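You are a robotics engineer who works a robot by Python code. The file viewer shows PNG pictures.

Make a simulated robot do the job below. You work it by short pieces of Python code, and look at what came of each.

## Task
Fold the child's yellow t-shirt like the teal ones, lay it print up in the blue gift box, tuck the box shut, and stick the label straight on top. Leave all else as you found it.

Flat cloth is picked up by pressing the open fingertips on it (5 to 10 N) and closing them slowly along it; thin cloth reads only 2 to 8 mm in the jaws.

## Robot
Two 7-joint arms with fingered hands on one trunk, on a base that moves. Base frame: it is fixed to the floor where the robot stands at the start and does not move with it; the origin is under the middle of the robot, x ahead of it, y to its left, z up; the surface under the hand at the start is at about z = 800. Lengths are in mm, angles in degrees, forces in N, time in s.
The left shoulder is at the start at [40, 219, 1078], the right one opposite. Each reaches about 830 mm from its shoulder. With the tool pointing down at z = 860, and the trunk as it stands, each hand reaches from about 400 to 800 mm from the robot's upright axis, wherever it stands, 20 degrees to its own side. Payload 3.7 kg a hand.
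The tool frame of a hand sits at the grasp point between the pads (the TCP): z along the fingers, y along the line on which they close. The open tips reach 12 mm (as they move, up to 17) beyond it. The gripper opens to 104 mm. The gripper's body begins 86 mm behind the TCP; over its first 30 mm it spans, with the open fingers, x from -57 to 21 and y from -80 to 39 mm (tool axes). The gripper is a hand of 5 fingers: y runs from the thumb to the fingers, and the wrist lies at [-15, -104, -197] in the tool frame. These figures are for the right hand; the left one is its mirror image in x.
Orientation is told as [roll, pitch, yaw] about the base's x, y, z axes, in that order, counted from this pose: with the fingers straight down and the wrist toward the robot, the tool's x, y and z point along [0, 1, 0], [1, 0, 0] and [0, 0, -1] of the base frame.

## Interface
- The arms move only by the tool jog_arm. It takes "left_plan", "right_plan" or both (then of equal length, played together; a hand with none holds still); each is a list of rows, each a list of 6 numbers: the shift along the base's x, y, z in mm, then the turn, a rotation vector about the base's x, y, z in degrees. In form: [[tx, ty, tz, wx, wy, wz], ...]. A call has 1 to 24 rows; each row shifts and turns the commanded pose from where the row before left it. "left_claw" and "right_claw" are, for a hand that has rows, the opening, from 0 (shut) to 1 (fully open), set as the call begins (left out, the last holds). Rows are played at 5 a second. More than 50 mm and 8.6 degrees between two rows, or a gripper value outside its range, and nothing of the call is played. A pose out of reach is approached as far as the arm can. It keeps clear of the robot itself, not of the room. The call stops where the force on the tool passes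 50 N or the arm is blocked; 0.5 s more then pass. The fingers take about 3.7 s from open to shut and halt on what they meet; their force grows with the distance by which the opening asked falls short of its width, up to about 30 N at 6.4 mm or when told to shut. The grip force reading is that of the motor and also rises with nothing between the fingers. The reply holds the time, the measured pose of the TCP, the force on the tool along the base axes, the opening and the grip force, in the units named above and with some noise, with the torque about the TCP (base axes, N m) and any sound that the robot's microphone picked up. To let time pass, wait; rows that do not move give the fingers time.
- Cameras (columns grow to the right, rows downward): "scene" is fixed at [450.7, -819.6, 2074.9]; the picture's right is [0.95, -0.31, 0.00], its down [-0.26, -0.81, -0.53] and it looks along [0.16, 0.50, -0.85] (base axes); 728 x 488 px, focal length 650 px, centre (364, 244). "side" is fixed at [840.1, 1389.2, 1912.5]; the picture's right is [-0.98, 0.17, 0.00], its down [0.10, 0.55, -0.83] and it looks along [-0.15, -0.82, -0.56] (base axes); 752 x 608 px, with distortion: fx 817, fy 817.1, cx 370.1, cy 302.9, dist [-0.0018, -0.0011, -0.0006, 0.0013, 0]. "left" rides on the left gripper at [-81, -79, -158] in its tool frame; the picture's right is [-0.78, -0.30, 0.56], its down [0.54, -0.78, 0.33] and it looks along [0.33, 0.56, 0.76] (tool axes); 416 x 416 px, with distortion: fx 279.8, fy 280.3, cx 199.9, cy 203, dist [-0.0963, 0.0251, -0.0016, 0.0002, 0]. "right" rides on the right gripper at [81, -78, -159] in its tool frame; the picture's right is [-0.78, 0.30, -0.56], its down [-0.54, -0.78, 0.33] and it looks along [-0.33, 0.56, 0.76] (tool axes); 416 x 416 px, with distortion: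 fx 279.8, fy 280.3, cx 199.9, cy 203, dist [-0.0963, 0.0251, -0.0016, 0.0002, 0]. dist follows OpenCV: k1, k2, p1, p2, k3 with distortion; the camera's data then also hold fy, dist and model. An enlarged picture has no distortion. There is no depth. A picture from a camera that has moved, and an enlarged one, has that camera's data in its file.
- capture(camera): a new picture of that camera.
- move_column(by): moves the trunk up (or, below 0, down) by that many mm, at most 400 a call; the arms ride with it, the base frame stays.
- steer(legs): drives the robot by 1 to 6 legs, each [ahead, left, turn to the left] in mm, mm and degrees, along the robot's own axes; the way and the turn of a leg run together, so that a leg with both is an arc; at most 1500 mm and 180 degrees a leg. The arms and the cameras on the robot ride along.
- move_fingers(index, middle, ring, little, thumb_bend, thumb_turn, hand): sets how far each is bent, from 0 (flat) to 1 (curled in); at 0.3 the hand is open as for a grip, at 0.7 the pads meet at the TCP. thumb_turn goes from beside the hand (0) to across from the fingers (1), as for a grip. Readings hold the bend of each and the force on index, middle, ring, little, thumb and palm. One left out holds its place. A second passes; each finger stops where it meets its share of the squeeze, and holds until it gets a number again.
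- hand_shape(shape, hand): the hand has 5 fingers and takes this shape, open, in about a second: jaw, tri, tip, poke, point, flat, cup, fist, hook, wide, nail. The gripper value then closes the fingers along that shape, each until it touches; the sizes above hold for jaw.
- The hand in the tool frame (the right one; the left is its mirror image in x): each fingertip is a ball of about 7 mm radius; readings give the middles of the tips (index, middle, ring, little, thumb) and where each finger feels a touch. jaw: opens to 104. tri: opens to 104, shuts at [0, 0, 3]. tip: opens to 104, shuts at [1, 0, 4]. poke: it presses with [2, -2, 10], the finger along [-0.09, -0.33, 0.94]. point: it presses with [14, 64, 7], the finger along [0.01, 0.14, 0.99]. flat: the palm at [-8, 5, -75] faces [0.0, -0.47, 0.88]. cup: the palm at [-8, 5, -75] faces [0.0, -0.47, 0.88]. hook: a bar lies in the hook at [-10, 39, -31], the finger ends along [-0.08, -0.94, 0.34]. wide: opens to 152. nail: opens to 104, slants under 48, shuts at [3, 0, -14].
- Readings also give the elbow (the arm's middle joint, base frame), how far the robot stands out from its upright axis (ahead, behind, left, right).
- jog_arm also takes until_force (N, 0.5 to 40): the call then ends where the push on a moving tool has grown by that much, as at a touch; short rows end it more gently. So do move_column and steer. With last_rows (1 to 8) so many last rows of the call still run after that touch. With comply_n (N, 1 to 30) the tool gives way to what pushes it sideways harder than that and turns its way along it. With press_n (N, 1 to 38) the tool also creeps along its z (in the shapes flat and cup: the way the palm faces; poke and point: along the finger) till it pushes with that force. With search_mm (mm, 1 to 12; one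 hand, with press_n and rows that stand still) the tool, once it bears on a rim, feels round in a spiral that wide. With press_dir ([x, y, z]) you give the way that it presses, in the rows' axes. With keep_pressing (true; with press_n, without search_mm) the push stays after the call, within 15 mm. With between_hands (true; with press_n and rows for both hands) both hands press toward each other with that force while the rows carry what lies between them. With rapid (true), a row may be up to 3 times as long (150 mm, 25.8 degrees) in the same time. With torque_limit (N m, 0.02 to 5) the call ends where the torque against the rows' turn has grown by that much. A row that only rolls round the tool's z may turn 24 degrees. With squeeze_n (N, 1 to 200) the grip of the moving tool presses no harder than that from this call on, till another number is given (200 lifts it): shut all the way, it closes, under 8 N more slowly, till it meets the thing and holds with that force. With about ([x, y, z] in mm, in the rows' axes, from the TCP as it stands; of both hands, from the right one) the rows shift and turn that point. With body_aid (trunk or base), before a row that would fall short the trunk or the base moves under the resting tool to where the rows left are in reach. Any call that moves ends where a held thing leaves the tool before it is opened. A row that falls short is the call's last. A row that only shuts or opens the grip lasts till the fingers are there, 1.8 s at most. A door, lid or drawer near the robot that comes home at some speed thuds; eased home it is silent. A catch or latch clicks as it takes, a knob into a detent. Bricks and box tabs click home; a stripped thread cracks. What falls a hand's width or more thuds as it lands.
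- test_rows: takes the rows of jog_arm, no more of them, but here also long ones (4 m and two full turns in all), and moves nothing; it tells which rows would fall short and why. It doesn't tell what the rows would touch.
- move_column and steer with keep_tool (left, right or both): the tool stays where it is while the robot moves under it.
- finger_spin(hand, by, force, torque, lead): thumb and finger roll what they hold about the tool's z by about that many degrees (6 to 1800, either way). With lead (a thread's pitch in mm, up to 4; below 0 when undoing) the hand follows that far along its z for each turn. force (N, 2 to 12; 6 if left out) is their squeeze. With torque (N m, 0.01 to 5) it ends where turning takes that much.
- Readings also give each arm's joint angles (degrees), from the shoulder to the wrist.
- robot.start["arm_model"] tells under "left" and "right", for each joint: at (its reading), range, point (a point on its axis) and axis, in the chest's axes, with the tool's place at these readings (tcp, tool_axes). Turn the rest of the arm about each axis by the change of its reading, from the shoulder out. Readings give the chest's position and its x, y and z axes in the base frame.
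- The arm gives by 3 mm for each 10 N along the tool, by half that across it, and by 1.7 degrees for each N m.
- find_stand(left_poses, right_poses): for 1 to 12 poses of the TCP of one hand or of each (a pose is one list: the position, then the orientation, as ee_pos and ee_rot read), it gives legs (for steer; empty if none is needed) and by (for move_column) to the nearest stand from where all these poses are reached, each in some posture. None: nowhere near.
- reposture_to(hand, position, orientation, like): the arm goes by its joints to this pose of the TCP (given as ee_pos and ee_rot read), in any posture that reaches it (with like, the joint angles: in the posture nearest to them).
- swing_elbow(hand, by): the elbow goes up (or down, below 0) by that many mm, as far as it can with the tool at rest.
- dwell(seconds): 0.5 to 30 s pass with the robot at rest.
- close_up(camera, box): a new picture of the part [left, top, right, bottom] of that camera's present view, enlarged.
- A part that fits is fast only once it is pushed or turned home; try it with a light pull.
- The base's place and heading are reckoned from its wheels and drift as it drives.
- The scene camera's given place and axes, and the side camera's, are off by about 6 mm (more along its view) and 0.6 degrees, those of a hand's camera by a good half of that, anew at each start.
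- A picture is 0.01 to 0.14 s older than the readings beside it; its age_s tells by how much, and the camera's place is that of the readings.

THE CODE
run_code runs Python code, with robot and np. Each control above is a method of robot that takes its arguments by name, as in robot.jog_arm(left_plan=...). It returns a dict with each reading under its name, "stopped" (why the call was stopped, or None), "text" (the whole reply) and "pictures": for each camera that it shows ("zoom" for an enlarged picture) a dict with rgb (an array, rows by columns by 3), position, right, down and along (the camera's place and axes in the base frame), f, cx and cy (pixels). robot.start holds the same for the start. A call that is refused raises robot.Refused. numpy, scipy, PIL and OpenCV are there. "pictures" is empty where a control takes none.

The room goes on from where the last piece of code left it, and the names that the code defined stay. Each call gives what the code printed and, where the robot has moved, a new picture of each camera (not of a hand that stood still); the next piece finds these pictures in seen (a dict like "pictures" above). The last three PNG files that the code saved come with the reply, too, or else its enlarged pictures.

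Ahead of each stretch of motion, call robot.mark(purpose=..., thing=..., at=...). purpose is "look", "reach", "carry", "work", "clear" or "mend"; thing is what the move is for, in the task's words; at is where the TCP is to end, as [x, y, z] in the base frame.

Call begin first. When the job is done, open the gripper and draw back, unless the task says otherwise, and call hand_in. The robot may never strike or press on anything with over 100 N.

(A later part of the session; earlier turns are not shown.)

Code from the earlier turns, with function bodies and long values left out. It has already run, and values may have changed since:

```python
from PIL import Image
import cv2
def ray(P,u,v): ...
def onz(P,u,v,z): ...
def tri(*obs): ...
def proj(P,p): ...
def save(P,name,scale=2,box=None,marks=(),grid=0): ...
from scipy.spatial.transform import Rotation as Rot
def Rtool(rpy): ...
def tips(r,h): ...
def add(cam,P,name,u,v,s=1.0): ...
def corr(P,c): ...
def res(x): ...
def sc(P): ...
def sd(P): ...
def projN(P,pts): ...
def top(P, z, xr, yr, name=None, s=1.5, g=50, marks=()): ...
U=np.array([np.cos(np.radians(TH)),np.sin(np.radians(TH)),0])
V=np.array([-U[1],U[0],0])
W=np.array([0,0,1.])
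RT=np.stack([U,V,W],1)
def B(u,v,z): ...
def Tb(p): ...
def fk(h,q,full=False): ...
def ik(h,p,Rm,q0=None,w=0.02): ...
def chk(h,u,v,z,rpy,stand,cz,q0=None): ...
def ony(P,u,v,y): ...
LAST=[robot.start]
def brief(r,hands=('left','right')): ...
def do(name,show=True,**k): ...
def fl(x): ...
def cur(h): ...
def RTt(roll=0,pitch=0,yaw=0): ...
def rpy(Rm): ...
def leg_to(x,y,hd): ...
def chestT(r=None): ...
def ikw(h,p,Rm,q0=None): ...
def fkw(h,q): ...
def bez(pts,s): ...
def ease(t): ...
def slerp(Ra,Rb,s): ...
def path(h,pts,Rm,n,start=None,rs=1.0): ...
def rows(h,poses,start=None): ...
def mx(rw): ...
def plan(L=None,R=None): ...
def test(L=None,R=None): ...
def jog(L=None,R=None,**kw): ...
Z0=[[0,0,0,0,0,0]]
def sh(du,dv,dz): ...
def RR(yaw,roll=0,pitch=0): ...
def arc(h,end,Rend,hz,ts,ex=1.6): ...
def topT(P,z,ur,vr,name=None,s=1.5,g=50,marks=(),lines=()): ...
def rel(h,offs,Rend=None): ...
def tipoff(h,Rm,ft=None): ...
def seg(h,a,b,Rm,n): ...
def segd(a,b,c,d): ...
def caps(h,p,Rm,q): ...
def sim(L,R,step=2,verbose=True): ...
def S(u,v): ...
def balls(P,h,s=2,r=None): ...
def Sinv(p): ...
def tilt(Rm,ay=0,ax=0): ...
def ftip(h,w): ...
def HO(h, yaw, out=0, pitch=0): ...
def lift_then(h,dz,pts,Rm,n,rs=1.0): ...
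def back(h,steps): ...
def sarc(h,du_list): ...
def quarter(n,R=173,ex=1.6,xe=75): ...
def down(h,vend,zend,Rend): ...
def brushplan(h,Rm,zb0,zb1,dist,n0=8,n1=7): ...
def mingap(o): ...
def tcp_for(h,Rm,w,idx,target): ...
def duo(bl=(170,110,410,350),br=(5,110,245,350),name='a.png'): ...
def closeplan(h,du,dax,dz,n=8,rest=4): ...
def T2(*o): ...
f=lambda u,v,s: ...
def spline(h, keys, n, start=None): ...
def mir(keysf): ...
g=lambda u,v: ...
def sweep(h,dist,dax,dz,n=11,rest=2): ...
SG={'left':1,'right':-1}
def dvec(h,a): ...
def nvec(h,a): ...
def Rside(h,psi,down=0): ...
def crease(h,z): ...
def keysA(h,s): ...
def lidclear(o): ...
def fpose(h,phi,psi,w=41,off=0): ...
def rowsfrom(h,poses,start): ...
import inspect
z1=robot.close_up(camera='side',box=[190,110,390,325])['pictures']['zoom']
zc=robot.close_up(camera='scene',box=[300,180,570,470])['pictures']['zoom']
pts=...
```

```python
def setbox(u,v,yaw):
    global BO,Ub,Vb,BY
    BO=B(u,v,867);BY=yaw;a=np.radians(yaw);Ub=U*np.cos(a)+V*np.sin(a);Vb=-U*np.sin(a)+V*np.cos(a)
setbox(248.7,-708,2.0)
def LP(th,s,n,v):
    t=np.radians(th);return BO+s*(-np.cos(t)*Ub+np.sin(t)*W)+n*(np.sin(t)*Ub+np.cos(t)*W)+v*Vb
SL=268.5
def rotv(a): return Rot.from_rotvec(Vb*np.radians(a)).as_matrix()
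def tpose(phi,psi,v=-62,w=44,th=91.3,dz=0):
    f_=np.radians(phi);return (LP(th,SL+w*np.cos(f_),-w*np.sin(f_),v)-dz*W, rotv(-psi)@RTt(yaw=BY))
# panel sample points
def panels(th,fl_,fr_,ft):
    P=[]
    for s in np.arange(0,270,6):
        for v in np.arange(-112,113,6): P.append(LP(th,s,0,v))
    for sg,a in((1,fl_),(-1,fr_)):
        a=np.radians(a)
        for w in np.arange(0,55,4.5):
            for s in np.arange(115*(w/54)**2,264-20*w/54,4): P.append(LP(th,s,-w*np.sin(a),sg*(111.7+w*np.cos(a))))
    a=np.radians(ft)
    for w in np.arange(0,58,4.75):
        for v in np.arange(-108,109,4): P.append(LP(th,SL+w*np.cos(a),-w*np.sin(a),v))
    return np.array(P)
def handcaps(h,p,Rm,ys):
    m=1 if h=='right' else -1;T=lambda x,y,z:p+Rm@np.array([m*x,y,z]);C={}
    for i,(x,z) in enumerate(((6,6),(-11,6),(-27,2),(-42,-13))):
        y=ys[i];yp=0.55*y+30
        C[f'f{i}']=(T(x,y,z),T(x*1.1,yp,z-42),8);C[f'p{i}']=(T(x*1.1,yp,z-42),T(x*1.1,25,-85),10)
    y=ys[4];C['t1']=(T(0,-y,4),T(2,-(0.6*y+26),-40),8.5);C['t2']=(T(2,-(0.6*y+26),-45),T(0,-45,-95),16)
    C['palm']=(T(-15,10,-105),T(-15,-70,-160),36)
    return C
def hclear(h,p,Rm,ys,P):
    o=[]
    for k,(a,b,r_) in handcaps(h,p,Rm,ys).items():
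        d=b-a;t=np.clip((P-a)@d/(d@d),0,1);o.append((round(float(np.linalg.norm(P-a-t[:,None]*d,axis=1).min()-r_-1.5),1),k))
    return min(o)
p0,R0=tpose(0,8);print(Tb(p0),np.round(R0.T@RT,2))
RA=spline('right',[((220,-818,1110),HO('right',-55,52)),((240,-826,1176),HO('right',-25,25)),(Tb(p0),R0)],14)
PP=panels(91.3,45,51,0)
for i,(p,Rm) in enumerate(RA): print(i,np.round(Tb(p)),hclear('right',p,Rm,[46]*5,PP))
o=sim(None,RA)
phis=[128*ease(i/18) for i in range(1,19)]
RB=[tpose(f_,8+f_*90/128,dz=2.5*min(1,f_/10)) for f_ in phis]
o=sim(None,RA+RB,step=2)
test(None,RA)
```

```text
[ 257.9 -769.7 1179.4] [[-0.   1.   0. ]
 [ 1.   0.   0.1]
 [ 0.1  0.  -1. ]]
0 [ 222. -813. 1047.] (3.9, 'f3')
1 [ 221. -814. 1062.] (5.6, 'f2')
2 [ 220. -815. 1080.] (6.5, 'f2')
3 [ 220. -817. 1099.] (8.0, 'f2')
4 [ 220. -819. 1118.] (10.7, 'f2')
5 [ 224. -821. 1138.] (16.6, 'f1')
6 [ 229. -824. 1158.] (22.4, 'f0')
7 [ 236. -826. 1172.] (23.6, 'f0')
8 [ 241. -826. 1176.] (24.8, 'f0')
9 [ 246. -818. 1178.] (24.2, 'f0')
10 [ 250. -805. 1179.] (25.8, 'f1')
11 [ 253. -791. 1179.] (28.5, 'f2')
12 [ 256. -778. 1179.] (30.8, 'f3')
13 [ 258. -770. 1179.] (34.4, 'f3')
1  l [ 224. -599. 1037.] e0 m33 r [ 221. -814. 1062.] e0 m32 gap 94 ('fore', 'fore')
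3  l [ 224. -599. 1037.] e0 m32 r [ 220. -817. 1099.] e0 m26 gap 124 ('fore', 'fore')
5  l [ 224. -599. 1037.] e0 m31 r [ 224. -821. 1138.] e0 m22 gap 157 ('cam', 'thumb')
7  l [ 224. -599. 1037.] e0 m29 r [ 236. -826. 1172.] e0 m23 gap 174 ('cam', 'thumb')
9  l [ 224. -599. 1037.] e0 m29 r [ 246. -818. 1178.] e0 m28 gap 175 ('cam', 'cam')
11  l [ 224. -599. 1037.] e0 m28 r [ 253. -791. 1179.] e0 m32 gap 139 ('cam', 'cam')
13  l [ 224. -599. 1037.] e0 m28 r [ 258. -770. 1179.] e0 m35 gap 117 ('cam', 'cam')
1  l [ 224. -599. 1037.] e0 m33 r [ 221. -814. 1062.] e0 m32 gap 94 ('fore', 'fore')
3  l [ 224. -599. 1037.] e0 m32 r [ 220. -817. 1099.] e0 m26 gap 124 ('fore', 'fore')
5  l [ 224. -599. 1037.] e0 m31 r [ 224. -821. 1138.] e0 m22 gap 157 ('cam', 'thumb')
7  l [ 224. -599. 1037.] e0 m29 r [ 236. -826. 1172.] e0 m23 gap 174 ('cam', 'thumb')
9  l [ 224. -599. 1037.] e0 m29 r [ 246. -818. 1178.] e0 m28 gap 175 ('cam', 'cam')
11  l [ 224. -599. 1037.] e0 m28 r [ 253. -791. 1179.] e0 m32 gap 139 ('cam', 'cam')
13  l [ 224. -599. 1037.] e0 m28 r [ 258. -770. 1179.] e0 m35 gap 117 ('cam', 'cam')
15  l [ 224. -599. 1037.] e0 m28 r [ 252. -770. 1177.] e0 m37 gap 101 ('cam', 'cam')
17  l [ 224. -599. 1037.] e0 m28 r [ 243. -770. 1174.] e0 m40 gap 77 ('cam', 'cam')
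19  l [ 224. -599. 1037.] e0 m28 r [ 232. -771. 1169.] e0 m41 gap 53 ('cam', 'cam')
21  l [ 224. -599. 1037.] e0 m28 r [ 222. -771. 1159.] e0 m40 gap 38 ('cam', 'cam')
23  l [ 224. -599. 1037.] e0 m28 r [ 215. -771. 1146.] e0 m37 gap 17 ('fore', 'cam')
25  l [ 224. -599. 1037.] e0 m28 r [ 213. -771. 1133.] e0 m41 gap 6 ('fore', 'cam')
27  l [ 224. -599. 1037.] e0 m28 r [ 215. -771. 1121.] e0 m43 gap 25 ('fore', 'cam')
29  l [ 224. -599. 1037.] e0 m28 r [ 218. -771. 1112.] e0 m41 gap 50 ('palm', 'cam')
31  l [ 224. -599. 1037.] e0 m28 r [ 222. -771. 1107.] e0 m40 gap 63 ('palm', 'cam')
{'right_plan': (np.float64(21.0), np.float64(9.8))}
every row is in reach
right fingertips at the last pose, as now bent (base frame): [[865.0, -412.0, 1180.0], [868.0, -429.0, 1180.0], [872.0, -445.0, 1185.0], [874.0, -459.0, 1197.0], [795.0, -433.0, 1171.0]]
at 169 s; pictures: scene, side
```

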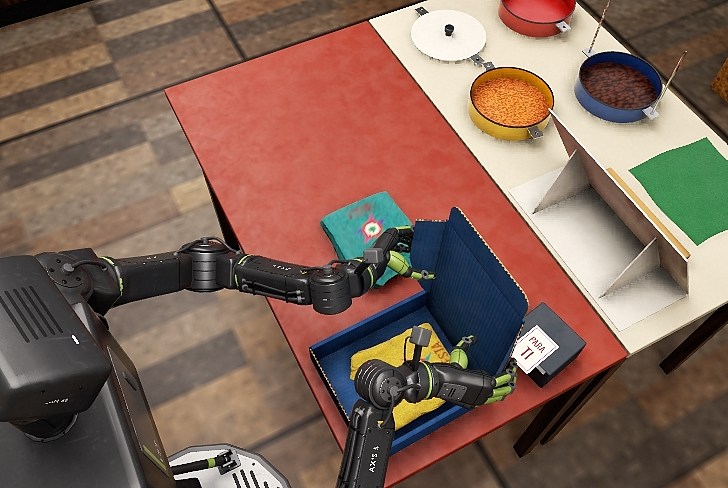

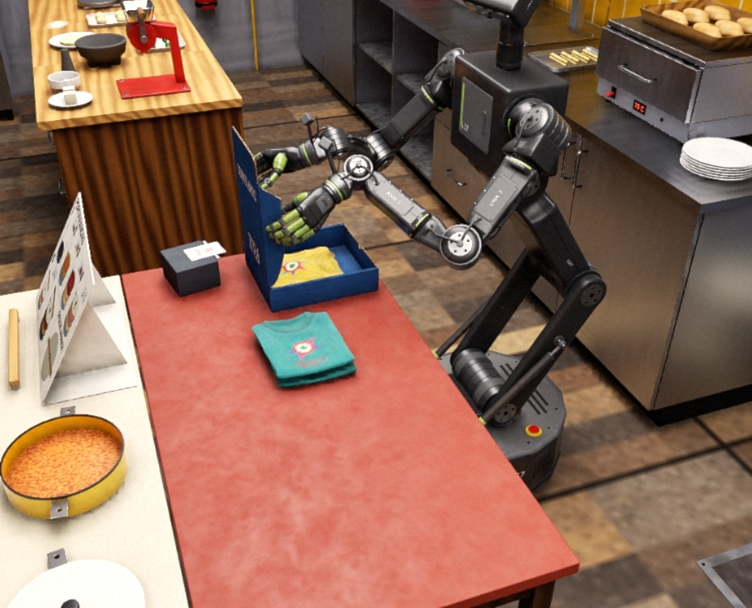

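```python
IT=np.array([6,45,7.])   # index tip in the tool frame (right hand) for the closing shape
def Rc(h,yaw=35,out=45,rot=0): return rotv(rot)@HO(h,BY+SG[h]*yaw,out)
def ipt(h,th,phi,w,s=222,off=0):
    a=np.radians(phi);g=8.5+off
    return LP(th,s,-w*np.sin(a)+g*np.cos(a),SG[h]*(111.7+w*np.cos(a)+g*np.sin(a)))
def cpose(h,th,phi,w,off=0,rot=0,yaw=35,out=45,s=222):
    Rm=Rc(h,yaw,out,rot);m=1 if h=='right' else -1
    return (ipt(h,th,phi,w,s,off)-Rm@(IT*[m,1,1]),Rm)
YS=[45,69,69,66,70]
print(SG)
for ft in (65,80):
  print('tuck rest',ft)
  for th,phi,w,off in ((91,47,32,25),(91,47,32,0),(85,70,29,0),(75,95,26,0),(60,95,26,0),(45,95,26,0),(35,95,26,0),(25,95,26,0),(20,95,26,0),(16,95,26,0)):
    PP=panels(th,phi,phi,ft);p,Rm=cpose('right',th,phi,w,off)
    d={}
    for k,(a,b,r_) in handcaps('right',p,Rm,YS).items():
        dd=b-a;t=np.clip((PP-a)@dd/(dd@dd),0,1);d[k]=round(float(np.linalg.norm(PP-a-t[:,None]*dd,axis=1).min()-r_-1.5))
    print(th,phi,np.round(Tb(p)),d)
KS=((91,47,32,25),(91,47,32,0),(85,70,29,0),(75,95,26,0),(60,95,26,0),(45,95,26,0),(30,95,26,0),(16,95,26,0),(9,95,26,0))
o=sim([cpose('left',*k) for k in KS],[cpose('right',*k) for k in KS],step=1)
```

```text
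{'left': 1, 'right': -1}
tuck rest 65
91 47 [ 215. -849. 1090.] {'f0': 24, 'p0': 38, 'f1': 50, 'p1': 50, 'f2': 53, 'p2': 60, 'f3': 58, 'p3': 74, 't1': 67, 't2': 60, 'palm': 53}
91 47 [ 197. -831. 1090.] {'f0': -1, 'p0': 15, 'f1': 25, 'p1': 29, 'f2': 28, 'p2': 41, 'f3': 35, 'p3': 58, 't1': 80, 't2': 71, 'palm': 51}
85 70 [ 167. -822. 1087.] {'f0': 0, 'p0': 24, 'f1': 26, 'p1': 39, 'f2': 34, 'p2': 49, 'f3': 43, 'p3': 66, 't1': 78, 't2': 68, 'palm': 53}
75 95 [ 127. -812. 1075.] {'f0': 0, 'p0': 27, 'f1': 22, 'p1': 45, 'f2': 35, 'p2': 59, 'f3': 52, 'p3': 77, 't1': 67, 't2': 57, 'palm': 41}
60 95 [  76. -814. 1047.] {'f0': 0, 'p0': 26, 'f1': 23, 'p1': 45, 'f2': 35, 'p2': 59, 'f3': 52, 'p3': 75, 't1': 49, 't2': 42, 'palm': 36}
45 95 [  34. -815. 1006.] {'f0': 0, 'p0': 26, 'f1': 23, 'p1': 45, 'f2': 36, 'p2': 58, 'f3': 52, 'p3': 71, 't1': 32, 't2': 30, 'palm': 38}
35 95 [  13. -816.  973.] {'f0': 0, 'p0': 25, 'f1': 23, 'p1': 44, 'f2': 36, 'p2': 58, 'f3': 52, 'p3': 71, 't1': 23, 't2': 28, 'palm': 42}
25 95 [  -2. -816.  937.] {'f0': 0, 'p0': 25, 'f1': 24, 'p1': 44, 'f2': 36, 'p2': 58, 'f3': 52, 'p3': 72, 't1': 15, 't2': 31, 'palm': 45}
20 95 [  -8. -817.  919.] {'f0': 0, 'p0': 25, 'f1': 24, 'p1': 44, 'f2': 36, 'p2': 58, 'f3': 52, 'p3': 72, 't1': 13, 't2': 35, 'palm': 46}
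16 95 [ -11. -817.  903.] {'f0': 0, 'p0': 25, 'f1': 24, 'p1': 44, 'f2': 36, 'p2': 58, 'f3': 52, 'p3': 73, 't1': 13, 't2': 38, 'palm': 47}
tuck rest 80
91 47 [ 215. -849. 1090.] {'f0': 24, 'p0': 38, 'f1': 50, 'p1': 50, 'f2': 53, 'p2': 60, 'f3': 58, 'p3': 74, 't1': 56, 't2': 50, 'palm': 53}
91 47 [ 197. -831. 1090.] {'f0': -1, 'p0': 15, 'f1': 25, 'p1': 29, 'f2': 28, 'p2': 41, 'f3': 35, 'p3': 58, 't1': 70, 't2': 63, 'palm': 51}
85 70 [ 167. -822. 1087.] {'f0': 0, 'p0': 24, 'f1': 26, 'p1': 39, 'f2': 34, 'p2': 49, 'f3': 43, 'p3': 66, 't1': 69, 't2': 62, 'palm': 53}
75 95 [ 127. -812. 1075.] {'f0': 0, 'p0': 27, 'f1': 22, 'p1': 45, 'f2': 35, 'p2': 59, 'f3': 52, 'p3': 77, 't1': 60, 't2': 55, 'palm': 42}
60 95 [  76. -814. 1047.] {'f0': 0, 'p0': 26, 'f1': 23, 'p1': 45, 'f2': 35, 'p2': 59, 'f3': 52, 'p3': 73, 't1': 45, 't2': 44, 'palm': 41}
45 95 [  34. -815. 1006.] {'f0': 0, 'p0': 26, 'f1': 23, 'p1': 45, 'f2': 36, 'p2': 58, 'f3': 52, 'p3': 72, 't1': 33, 't2': 39, 'palm': 46}
35 95 [  13. -816.  973.] {'f0': 0, 'p0': 25, 'f1': 23, 'p1': 44, 'f2': 36, 'p2': 58, 'f3': 52, 'p3': 73, 't1': 26, 't2': 41, 'palm': 48}
25 95 [  -2. -816.  937.] {'f0': 0, 'p0': 25, 'f1': 24, 'p1': 44, 'f2': 36, 'p2': 58, 'f3': 52, 'p3': 73, 't1': 24, 't2': 46, 'palm': 49}
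20 95 [  -8. -817.  919.] {'f0': 0, 'p0': 25, 'f1': 24, 'p1': 44, 'f2': 36, 'p2': 58, 'f3': 52, 'p3': 73, 't1': 25, 't2': 49, 'palm': 48}
16 95 [ -11. -817.  903.] {'f0': 0, 'p0': 25, 'f1': 24, 'p1': 44, 'f2': 36, 'p2': 58, 'f3': 52, 'p3': 73, 't1': 27, 't2': 51, 'palm': 47}
0  l [ 205. -570. 1090.] e0 m36 r [ 215. -849. 1090.] e0 m38 gap 215 ('thumb', 'thumb')
1  l [ 189. -589. 1090.] e0 m34 r [ 197. -831. 1090.] e0 m36 gap 178 ('thumb', 'thumb')
2  l [ 159. -600. 1087.] e0 m31 r [ 167. -822. 1087.] e0 m32 gap 158 ('thumb', 'thumb')
3  l [ 120. -613. 1075.] e0 m22 r [ 127. -812. 1075.] e0 m23 gap 135 ('thumb', 'thumb')
4  l [  69. -615. 1047.] e0 m12 r [  76. -814. 1047.] e0 m13 gap 135 ('thumb', 'thumb')
5  l [  27. -616. 1006.] e0 m6 r [  34. -815. 1006.] e0 m6 gap 135 ('thumb', 'thumb')
6  l [  -2. -617.  956.] e0 m5 r [   5. -816.  956.] e0 m5 gap 135 ('thumb', 'thumb')
7  l [ -17. -618.  903.] e0 m9 r [ -11. -817.  903.] e0 m9 gap 135 ('thumb', 'thumb')
8  l [ -20. -618.  876.] e0 m13 r [ -13. -817.  876.] e0 m12 gap 135 ('thumb', 'thumb')
at 169 s; pictures: none, as the robot has not moved
```

```python
def margins(h,poses):
    q=np.array(LAST[0][h+'_joint angles'],float);o=[]
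    for p,Rm in poses:
        q,e,er,mg=ikw(h,p,Rm,q);o.append((round(e),round(mg)))
    return o,np.round(q)
for yaw,out,rot in ((35,45,14),(35,30,14),(30,35,14),(30,55,14),(35,60,14)):
    print(yaw,out,rot,margins('right',[cpose('right',*k,rot=rot,yaw=yaw,out=out) for k in KS]))
    o=sim([cpose('left',*k,rot=rot,yaw=yaw,out=out) for k in KS],[cpose('right',*k,rot=rot,yaw=yaw,out=out) for k in KS],step=1,verbose=False);print(' gap',mingap(o))
    res=[]
    for th,phi,w,off in ((91,47,32,0),(85,70,29,0),(75,95,26,0),(60,95,26,0),(45,95,26,0),(35,95,26,0),(25,95,26,0),(16,95,26,0)):
        PP=panels(th,phi,phi,68);p,Rm=cpose('right',th,phi,w,off,rot=rot,yaw=yaw,out=out);d=[]
        for k,(a,b,r_) in handcaps('right',p,Rm,YS).items():
            if k=='f0':continue
            dd=b-a;t=np.clip((PP-a)@dd/(dd@dd),0,1);d.append((round(float(np.linalg.norm(PP-a-t[:,None]*dd,axis=1).min()-r_-1.5)),k))
        res.append(min(d))
    print(' ',res)
```

```text
35 45 14 ([(0, 25), (0, 27), (0, 28), (0, 29), (0, 20), (0, 12), (0, 8), (0, 9), (0, 12)], array([ 35.,  51., -66., 132.,  14., -75., 126.]))
 gap 134.5624372543638
  [(19, 'p0'), (25, 'f1'), (23, 'f1'), (23, 'f1'), (20, 't1'), (15, 't1'), (18, 't1'), (24, 'f1')]
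35 30 14 ([(0, 18), (0, 22), (0, 25), (0, 28), (0, 29), (0, 19), (0, 14), (0, 13), (0, 15)], array([ 66.,  47., -92., 129.,  32., -83., 130.]))
 gap 74.27167526686331
  [(19, 'p0'), (22, 'p0'), (18, 'p0'), (17, 'p0'), (17, 'p0'), (15, 't1'), (19, 'p0'), (19, 'p0')]
30 35 14 ([(0, 22), (0, 25), (0, 27), (0, 29), (0, 26), (0, 16), (0, 11), (0, 12), (0, 14)], array([ 54.,  52., -82., 130.,  27., -75., 123.]))
 gap 121.30718520144322
  [(21, 'p0'), (24, 'p0'), (21, 'p0'), (21, 'p0'), (20, 'p0'), (20, 't1'), (21, 'p0'), (21, 'p0')]
30 55 14 ([(0, 34), (0, 34), (0, 34), (0, 29), (0, 17), (0, 10), (0, 7), (0, 10), (0, 13)], array([  7.,  49., -40., 131.,  12., -58., 112.]))
 gap 145.69568314221434
  [(21, 'p0'), (22, 'f1'), (20, 'f1'), (20, 'f1'), (20, 'f1'), (20, 't1'), (21, 'f1'), (21, 'f1')]
35 60 14 ([(0, 37), (0, 36), (0, 34), (0, 25), (0, 14), (0, 7), (0, 5), (0, 9), (0, 12)], array([ -0.,  42., -35., 132.,   3., -58., 114.]))
 gap 134.34911314009605
  [(19, 'p0'), (22, 'f1'), (20, 'f1'), (20, 'f1'), (20, 't1'), (15, 't1'), (17, 't1'), (22, 'f1')]
at 169 s; pictures: none, as the robot has not moved
```

```python
CK=dict(rot=14,yaw=33,out=38)
robot.mark(purpose="clear",thing="left side flap of the blue gift box",at=fl(cur('left')[0]))
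r=do('move_fingers',hand='left',index=0.42,middle=0.22,ring=0.22,little=0.22,thumb_bend=0.22)
print(r['left_fingertips'],r['left_bend'])
def tpose(phi,psi,v=-62,w=44,th=91.3,dz=0,out=10):
    f_=np.radians(phi);return (LP(th,SL+w*np.cos(f_),-w*np.sin(f_),v)-dz*W, rotv(-psi)@HO('right',BY,out))
p0,R0=tpose(0,8)
RA=spline('right',[((220,-818,1110),HO('right',-55,52)),((240,-826,1176),HO('right',-25,28)),(Tb(p0),R0)],14)
pl,Rl=cpose('left',91,45,32,off=28,**CK)
LA=path('left',[pl],Rl,14)
RB=[tpose(f_,8+f_*90/128,dz=2.5*min(1,f_/10)) for f_ in phis]
PP=panels(91.3,45,51,0)
print([hclear('left',p,Rm,YS,PP) for p,Rm in LA])
print([hclear('right',p,Rm,[46]*5,PP) for p,Rm in RA])
o=sim(LA+[LA[-1]]*len(RB),RA+RB,step=2)
```

```text
t 170.1 stopped None
  left T [ 223.5 -599.3 1036.6] rpy [-62.   -0.2  65.8] F [-1.3 -0.9  1.8] w 89.1 g 0.0 ff [0.0, 0.0, 0.1, 0.0, 0.1, 0.0] q [ 44.  16. -47.  99. -16. -84. 131.]
  right T [ 223.2 -811.8 1036.6] rpy [ 62.4   0.  -64. ] F [-0.6 -0.6  0.1] w 58.2 g 0.2 ff [0.1, 0.0, 0.5, 0.0, 0.0, 0.0] q [ 40.  15. -41. 101. -18. -81. 125.]
[[-6.1, 42.6, 3.7], [11.3, 56.1, 4.4], [27.6, 56.6, -1.2], [42.3, 52.4, -18.1], [4.1, -60.5, 1.0]] [0.43, 0.32, 0.32, 0.36, 0.35, 1.0]
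[(9.2, 'p0'), (10.7, 'p0'), (12.7, 'p0'), (15.0, 'p0'), (17.5, 'p0'), (20.1, 'p0'), (23.0, 'p0'), (24.3, 'f0'), (25.1, 'f0'), (25.6, 'f0'), (25.9, 'f0'), (26.2, 'f0'), (26.4, 'f0'), (26.5, 'f0')]
[(3.6, 'f3'), (5.4, 'f3'), (6.3, 'f2'), (7.8, 'f2'), (10.3, 'f2'), (15.6, 'f1'), (22.3, 'f0'), (23.4, 'f0'), (24.7, 'f0'), (24.1, 'f0'), (25.6, 'f1'), (28.8, 'f2'), (31.8, 'f3'), (34.8, 't1')]
1  l [ 222. -596. 1042.] e0 m32 r [ 221. -814. 1061.] e0 m32 gap 103 ('fore', 'fore')
3  l [ 220. -592. 1051.] e0 m31 r [ 220. -817. 1097.] e0 m26 gap 138 ('cam', 'cam')
5  l [ 218. -586. 1063.] e0 m28 r [ 223. -821. 1136.] e0 m22 gap 160 ('cam', 'cam')
7  l [ 215. -580. 1075.] e0 m25 r [ 235. -825. 1171.] e0 m24 gap 177 ('cam', 'cam')
9  l [ 213. -574. 1086.] e0 m25 r [ 245. -819. 1178.] e0 m29 gap 161 ('cam', 'cam')
11  l [ 211. -569. 1095.] e0 m26 r [ 253. -792. 1179.] e0 m34 gap 123 ('cam', 'cam')
13  l [ 210. -566. 1101.] e0 m29 r [ 258. -770. 1179.] e0 m37 gap 98 ('cam', 'cam')
15  l [ 210. -566. 1101.] e0 m31 r [ 252. -770. 1177.] e0 m40 gap 99 ('cam', 'cam')
17  l [ 210. -566. 1101.] e0 m34 r [ 243. -770. 1174.] e0 m44 gap 107 ('cam', 'cam')
19  l [ 210. -566. 1101.] e0 m35 r [ 232. -771. 1169.] e0 m46 gap 126 ('cam', 'cam')
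21  l [ 210. -566. 1101.] e0 m37 r [ 222. -771. 1159.] e0 m38 gap 150 ('fore', 'cam')
23  l [ 210. -566. 1101.] e0 m38 r [ 215. -771. 1146.] e0 m36 gap 157 ('thumb', 'thumb')
25  l [ 210. -566. 1101.] e0 m39 r [ 213. -771. 1133.] e0 m40 gap 156 ('thumb', 'thumb')
27  l [ 210. -566. 1101.] e0 m40 r [ 215. -771. 1121.] e0 m48 gap 156 ('thumb', 'thumb')
29  l [ 210. -566. 1101.] e0 m41 r [ 218. -771. 1112.] e0 m44 gap 158 ('thumb', 'thumb')
31  l [ 210. -566. 1101.] e0 m41 r [ 222. -771. 1107.] e0 m37 gap 159 ('thumb', 'thumb')
at 170 s; pictures: scene, left, side
```

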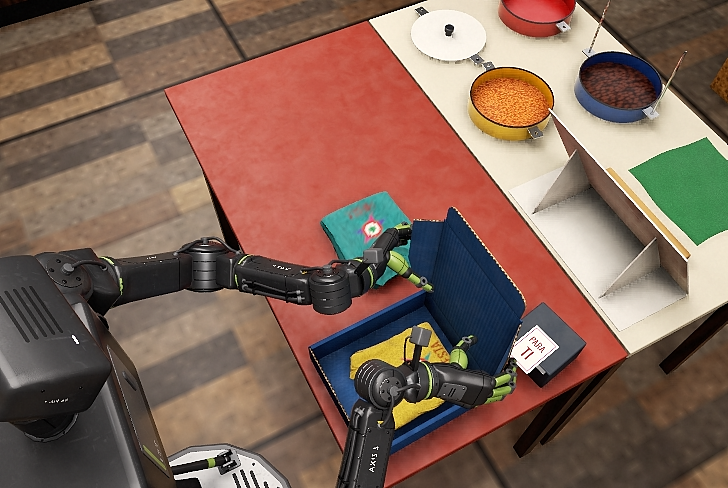

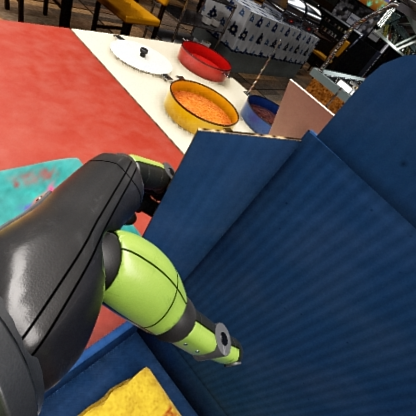

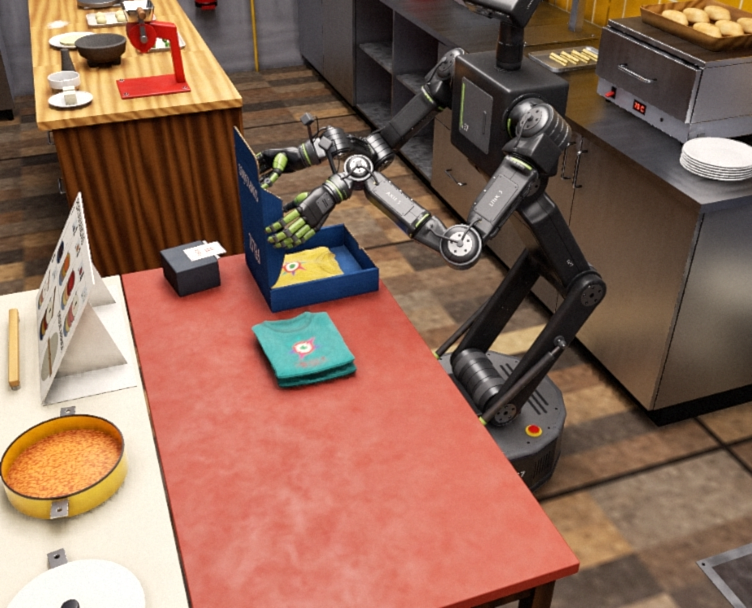

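```python
p0,R0=tpose(0,8,th=90)
RA=spline('right',[((218,-818,1110),HO('right',-55,52)),((236,-826,1176),HO('right',-25,28)),(Tb(p0),R0)],14)
LA=path('left',[pl],Rl,14)
robot.mark(purpose="reach",thing="tuck flap of the blue gift box",at=fl(p0))
r=jog(LA,RA,right_claw=0.72)
print(r['left_fingertips'],r['left_bend'])
z1=robot.close_up(camera='side',box=[190,60,400,325])['pictures']['zoom']
zc=robot.close_up(camera='scene',box=[300,170,570,470])['pictures']['zoom']
save(z1,'a.png',1.5,grid=50);save(zc,'b.png',1.5,grid=50)
```

```text
Traceback (most recent call last):
  File "code96", line 6, in <module>
    r=jog(LA,RA,right_claw=0.72)
  File "code14", line 27, in jog
    def jog(L=None,R=None,**kw): return do('jog_arm',**plan(L,R),**kw)
                                        ~~^^^^^^^^^^^^^^^^^^^^^^^^^^^^
  File "code11", line 12, in do
    r=getattr(robot,name)(**k)
Refused: row 6 steps farther than a row can; nothing moved
at 170 s; pictures: scene, side
```

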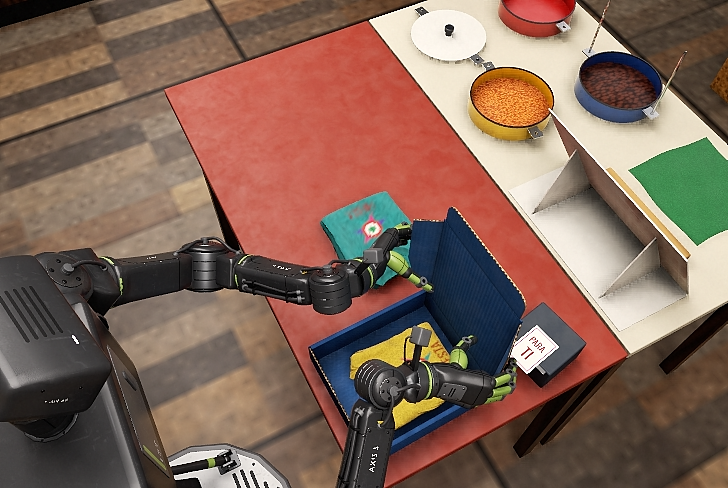

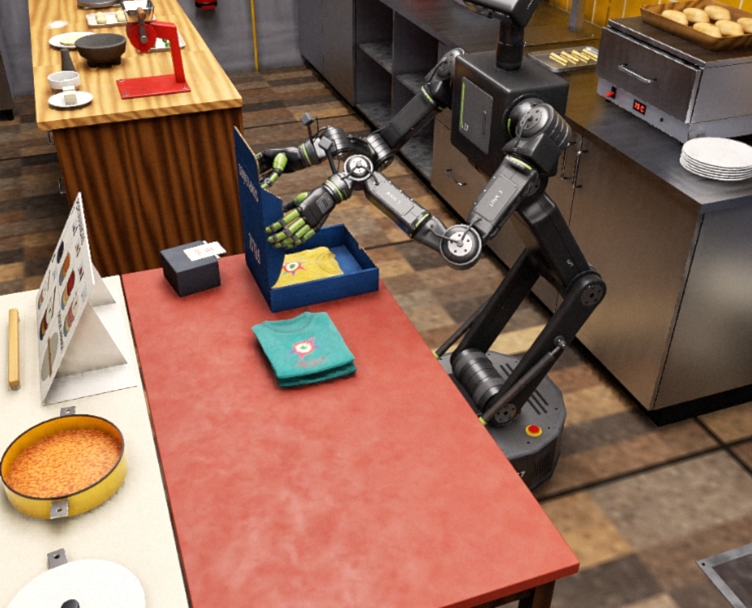

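```python
RA=spline('right',[((218,-818,1110),HO('right',-55,52)),((236,-826,1176),HO('right',-25,28)),(Tb(p0),R0)],17)
LA=path('left',[pl],Rl,17)
print({a:mx(b) for a,b in plan(LA,RA).items()})
r=jog(LA,RA,right_claw=0.72)
print(r['left_fingertips'],r['left_bend'])
z1=robot.close_up(camera='side',box=[190,60,400,325])['pictures']['zoom']
zc=robot.close_up(camera='scene',box=[300,170,570,470])['pictures']['zoom']
save(z1,'a.png',1.5,grid=50);save(zc,'b.png',1.5,grid=50)
```

```text
{'left_plan': (np.float64(5.7), np.float64(3.7)), 'right_plan': (np.float64(17.4), np.float64(7.7))}
t 174.4 stopped None
  left T [ 210.6 -566.1 1100.5] rpy [-30.4  11.8  35.9] F [-1.   0.9 -0.1] w 93.9 g 0.0 ff [0.0, 0.0, 0.0, 0.0, 0.1, 0.1] q [ 67.  23. -37.  87.  38. -96.  83.]
  right T [ 251.2 -770.  1179.2] rpy [ 9.9 -8.2  1.9] F [-0.1 -0.3 -0.4] w 75.0 g 0.0 ff [0.0, 0.1, 0.0, 0.0, 0.0, 0.1] q [ 82.  12. -42.  69.  39. -87.  37.]
  > left joints allow a turn about the tool's z of: [140.0, -80.0]
  > right joints allow a turn about the tool's z of: [70.0, -70.0]
[[-6.1, 42.6, 3.7], [11.2, 72.9, 2.5], [28.3, 70.7, -3.9], [46.2, 63.1, -22.6], [5.3, -64.5, -0.1]] [0.43, 0.22, 0.22, 0.22, 0.24, 1.0]
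at 174 s; pictures: scene, right, left, side, a.png, b.png
```

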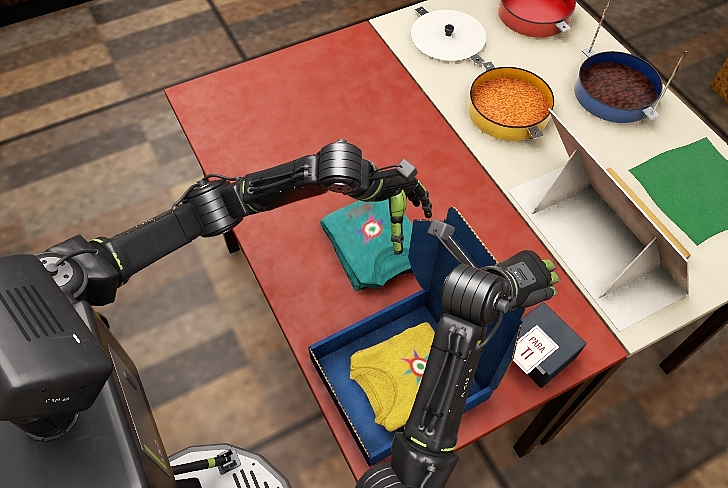

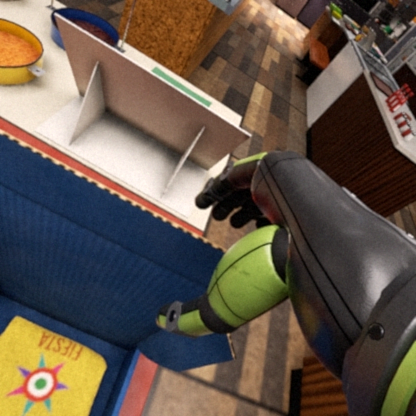

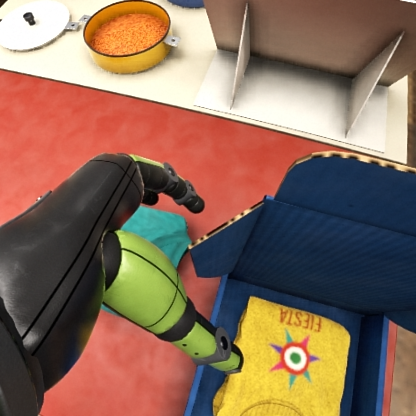

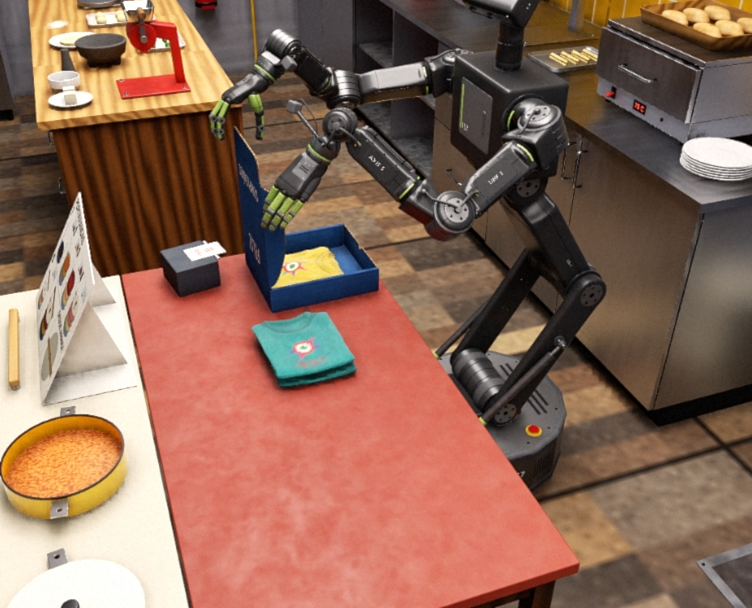

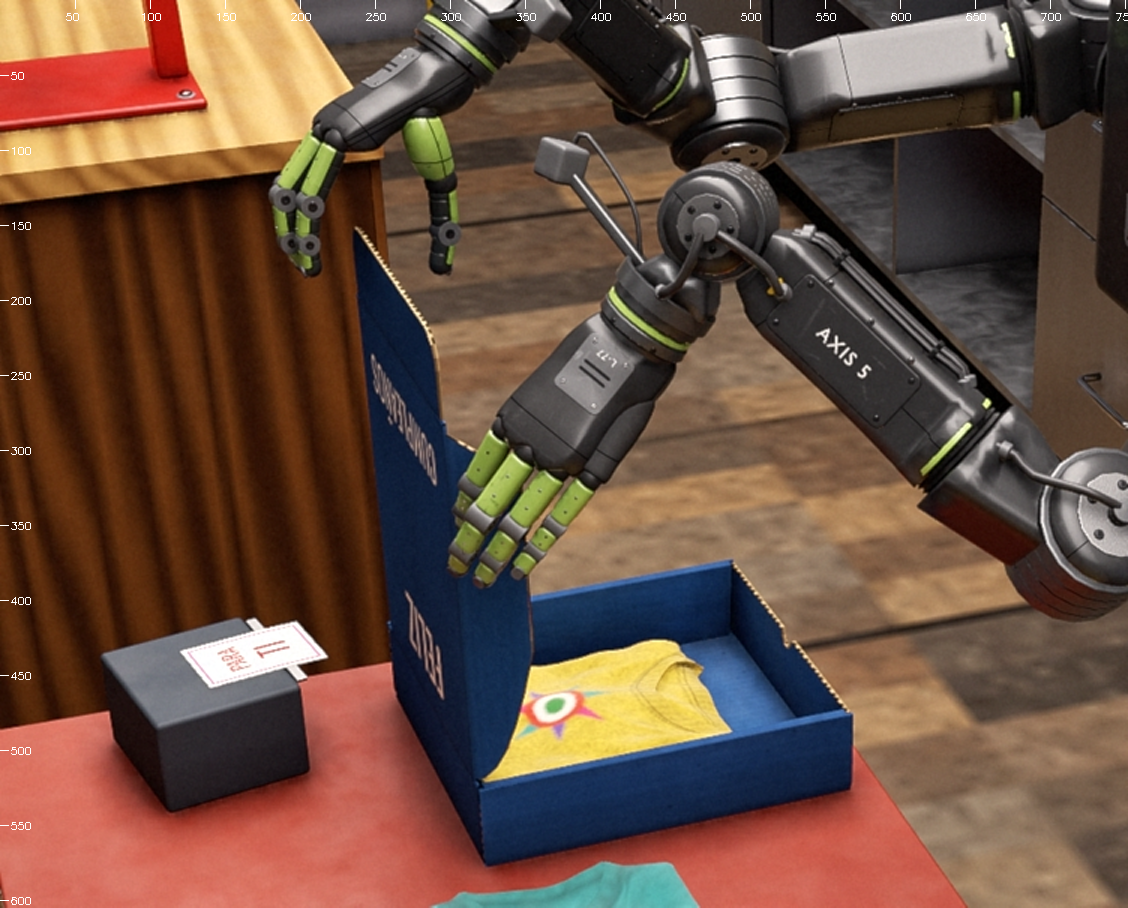

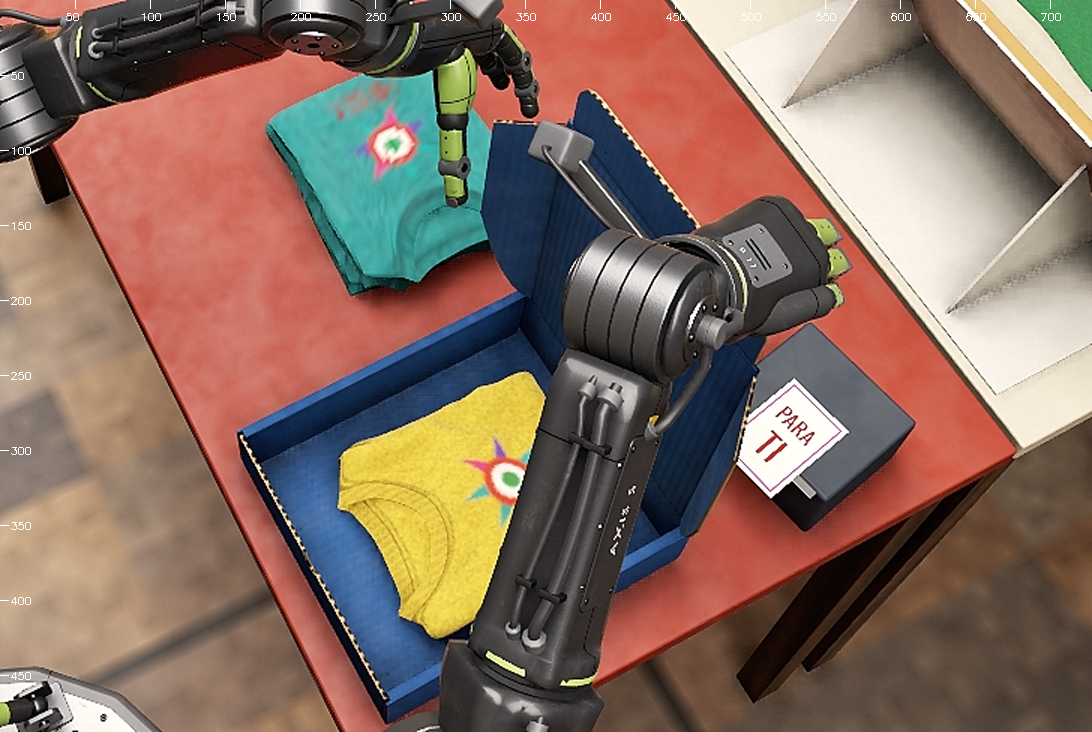

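```python
def boxlines(th,fl_,fr_,ft):
    Ls=[[LP(th,0,0,111.7),LP(th,SL,0,111.7),LP(th,SL,0,-111.7),LP(th,0,0,-111.7)]]
    for sg,a in((1,fl_),(-1,fr_)):
        a=np.radians(a);Ls.append([LP(th,s,-w*np.sin(a),sg*(111.7+w*np.cos(a))) for s,w in((264,0),(244,54),(115,54))])
    a=np.radians(ft);Ls.append([LP(th,SL+w*np.cos(a),-w*np.sin(a),v) for w,v in((0,109),(42,109),(57,97),(57,-97),(42,-109),(0,-109))])
    Ls.append([LP(0,s,0,v) for s,v in((-1.8,124.5),(274.2,124.5),(274.2,-124.5),(-1.8,-124.5))])
    return Ls
def over(P,st,scale=2,extra=()):
    im=cv2.resize(np.ascontiguousarray(P['rgb']),None,fx=scale,fy=scale,interpolation=cv2.INTER_CUBIC)
    for L_ in boxlines(*st):
        for a,b in zip(L_[:-1],L_[1:]):
            for t in np.linspace(0,1,max(3,int(np.linalg.norm(b-a)/8))):
                p=a+(b-a)*t
                if (p-np.array(P['position']))@np.array(P['along'])<30: continue
                x,y=(proj(P,p)+.5)*scale
                if abs(x)<5000 and abs(y)<5000: cv2.circle(im,(int(x),int(y)),1,(255,0,255),-1)
    for p in extra:
        x,y=(proj(P,p)+.5)*scale;cv2.drawMarker(im,(int(x),int(y)),(255,255,0),cv2.MARKER_CROSS,9,1)
    return im
def overall(st):
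    Image.fromarray(np.hstack([over(seen['left'],st,1.9,tips(LAST[0],'left')),over(seen['right'],st,1.9,tips(LAST[0],'right'))])).save('c.png')
    ex=list(tips(LAST[0],'left'))+list(tips(LAST[0],'right'))
    Image.fromarray(over(sd(z1),st,1.5,ex)).save('a.png');Image.fromarray(over(sc(zc),st,1.5,ex)).save('b.png')
print(T2((sc(zc),391,61),(sd(z1),291,226)),Tb(onz(sd(z1),238,152,1191.5)))
overall((89.7,44,50,0))
```

```text
(array([ 246.4, -605.5, 1189.7]), [0.5, 0.5]) [ 254.8 -800.1 1191.5]
at 174 s; pictures: c.png, a.png, b.png
```

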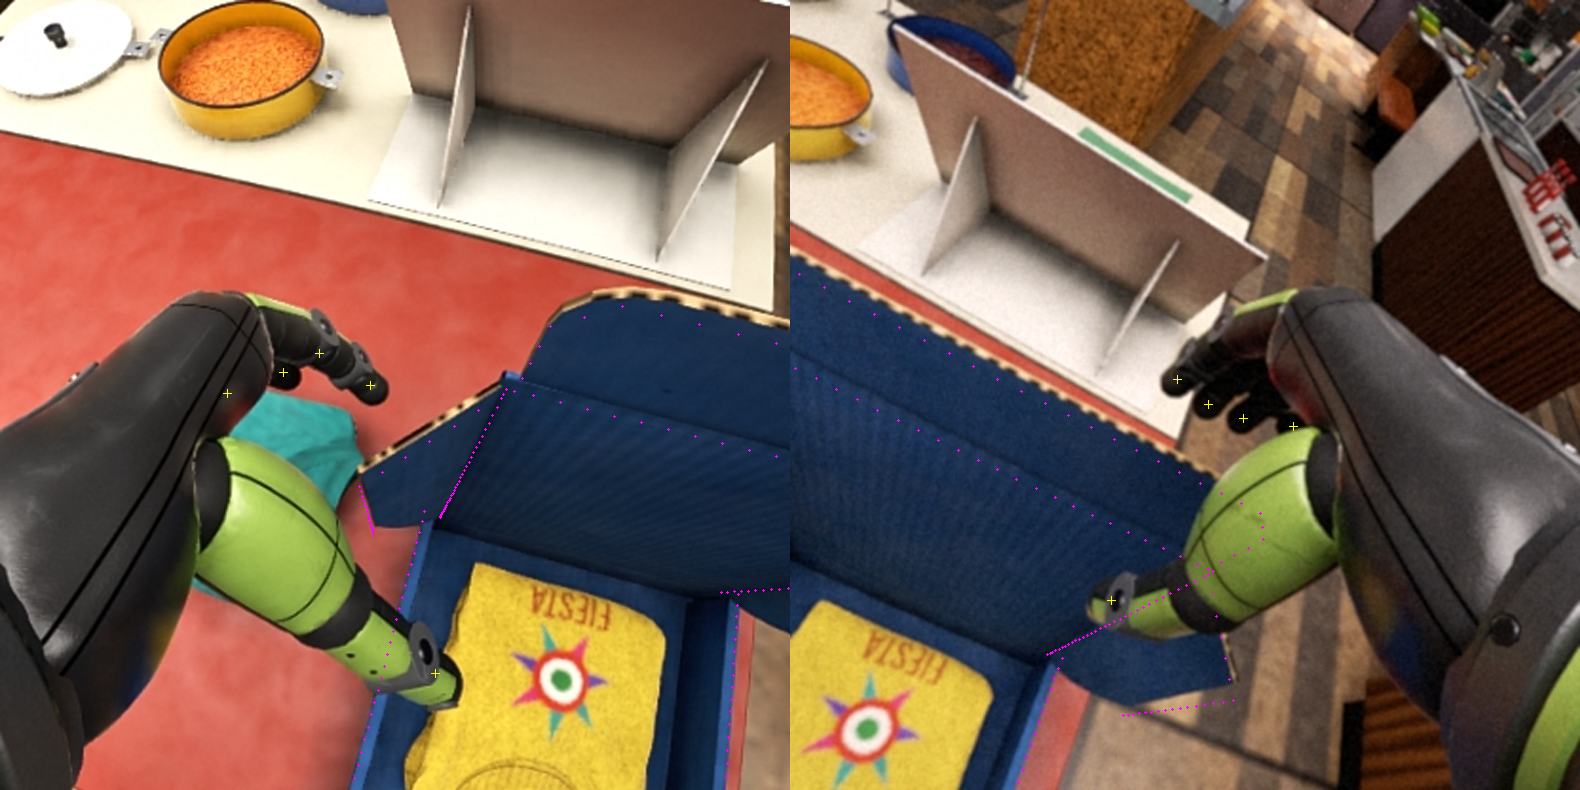

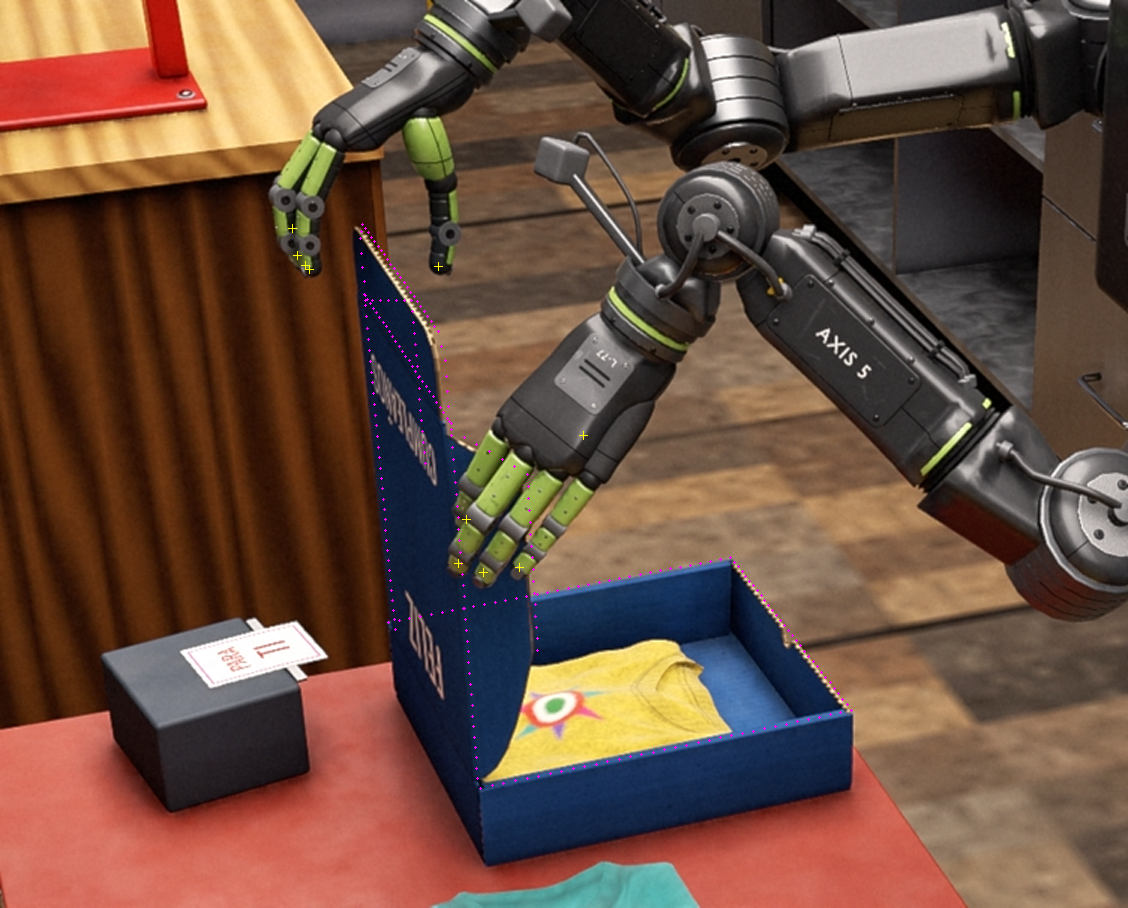

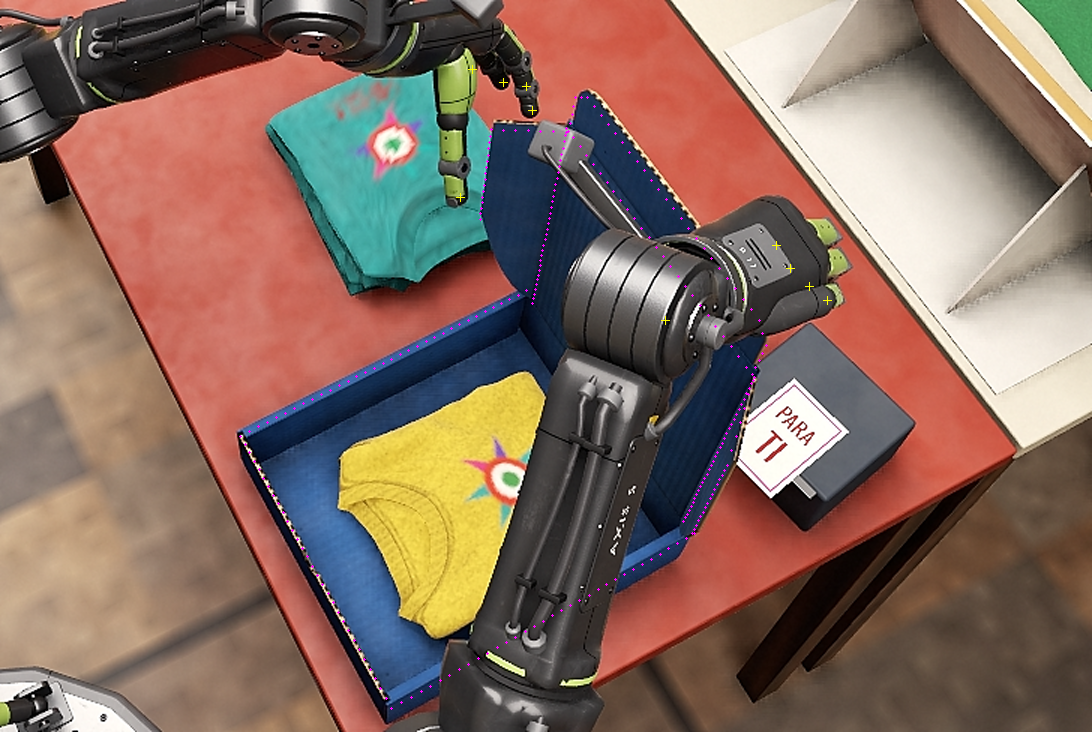

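```python
robot.mark(purpose="work",thing="tuck flap of the blue gift box",at=fl(tpose(128,98,th=90)[0]))
r=do('jog_arm',right_plan=Z0*4,right_claw=0,squeeze_n=14)
print(r['right_fingertips'],r.get('right_touch'),r['right_wrist_torque'])
```

```text
t 178.0 stopped None
  left T [ 210.6 -566.1 1100.5] rpy [-30.4  11.8  35.9] F [-0.9  0.8  0.1] w 93.9 g 0.1 ff [0.0, 0.1, 0.0, 0.1, 0.0, 0.0] q [ 67.  23. -37.  87.  38. -96.  83.]
  right T [ 251.1 -770.2 1178.8] rpy [ 9.9 -8.1  2. ] F [ 0.  -0.5 -0.3] w 0.0 g 13.9 ff [6.7, 3.7, 1.7, 0.7, 12.5, 0.0] q [ 82.  12. -42.  69.  39. -87.  37.]
  > right joints allow a turn about the tool's z of: [70.0, -70.0]
[[5.5, 5.4, 3.7], [-10.6, 4.4, 3.9], [-28.2, 4.2, -0.5], [-42.9, 3.4, -12.0], [0.0, -8.5, 2.5]] [[5.8, 0.5, 4.0], [-11.1, -0.1, 3.6], [-28.2, -1.3, -1.6], [-39.2, -0.6, -10.3], [-0.8, -2.4, 3.1]] [0.03, -0.01, 0.1]
at 178 s; pictures: scene, right, side
```

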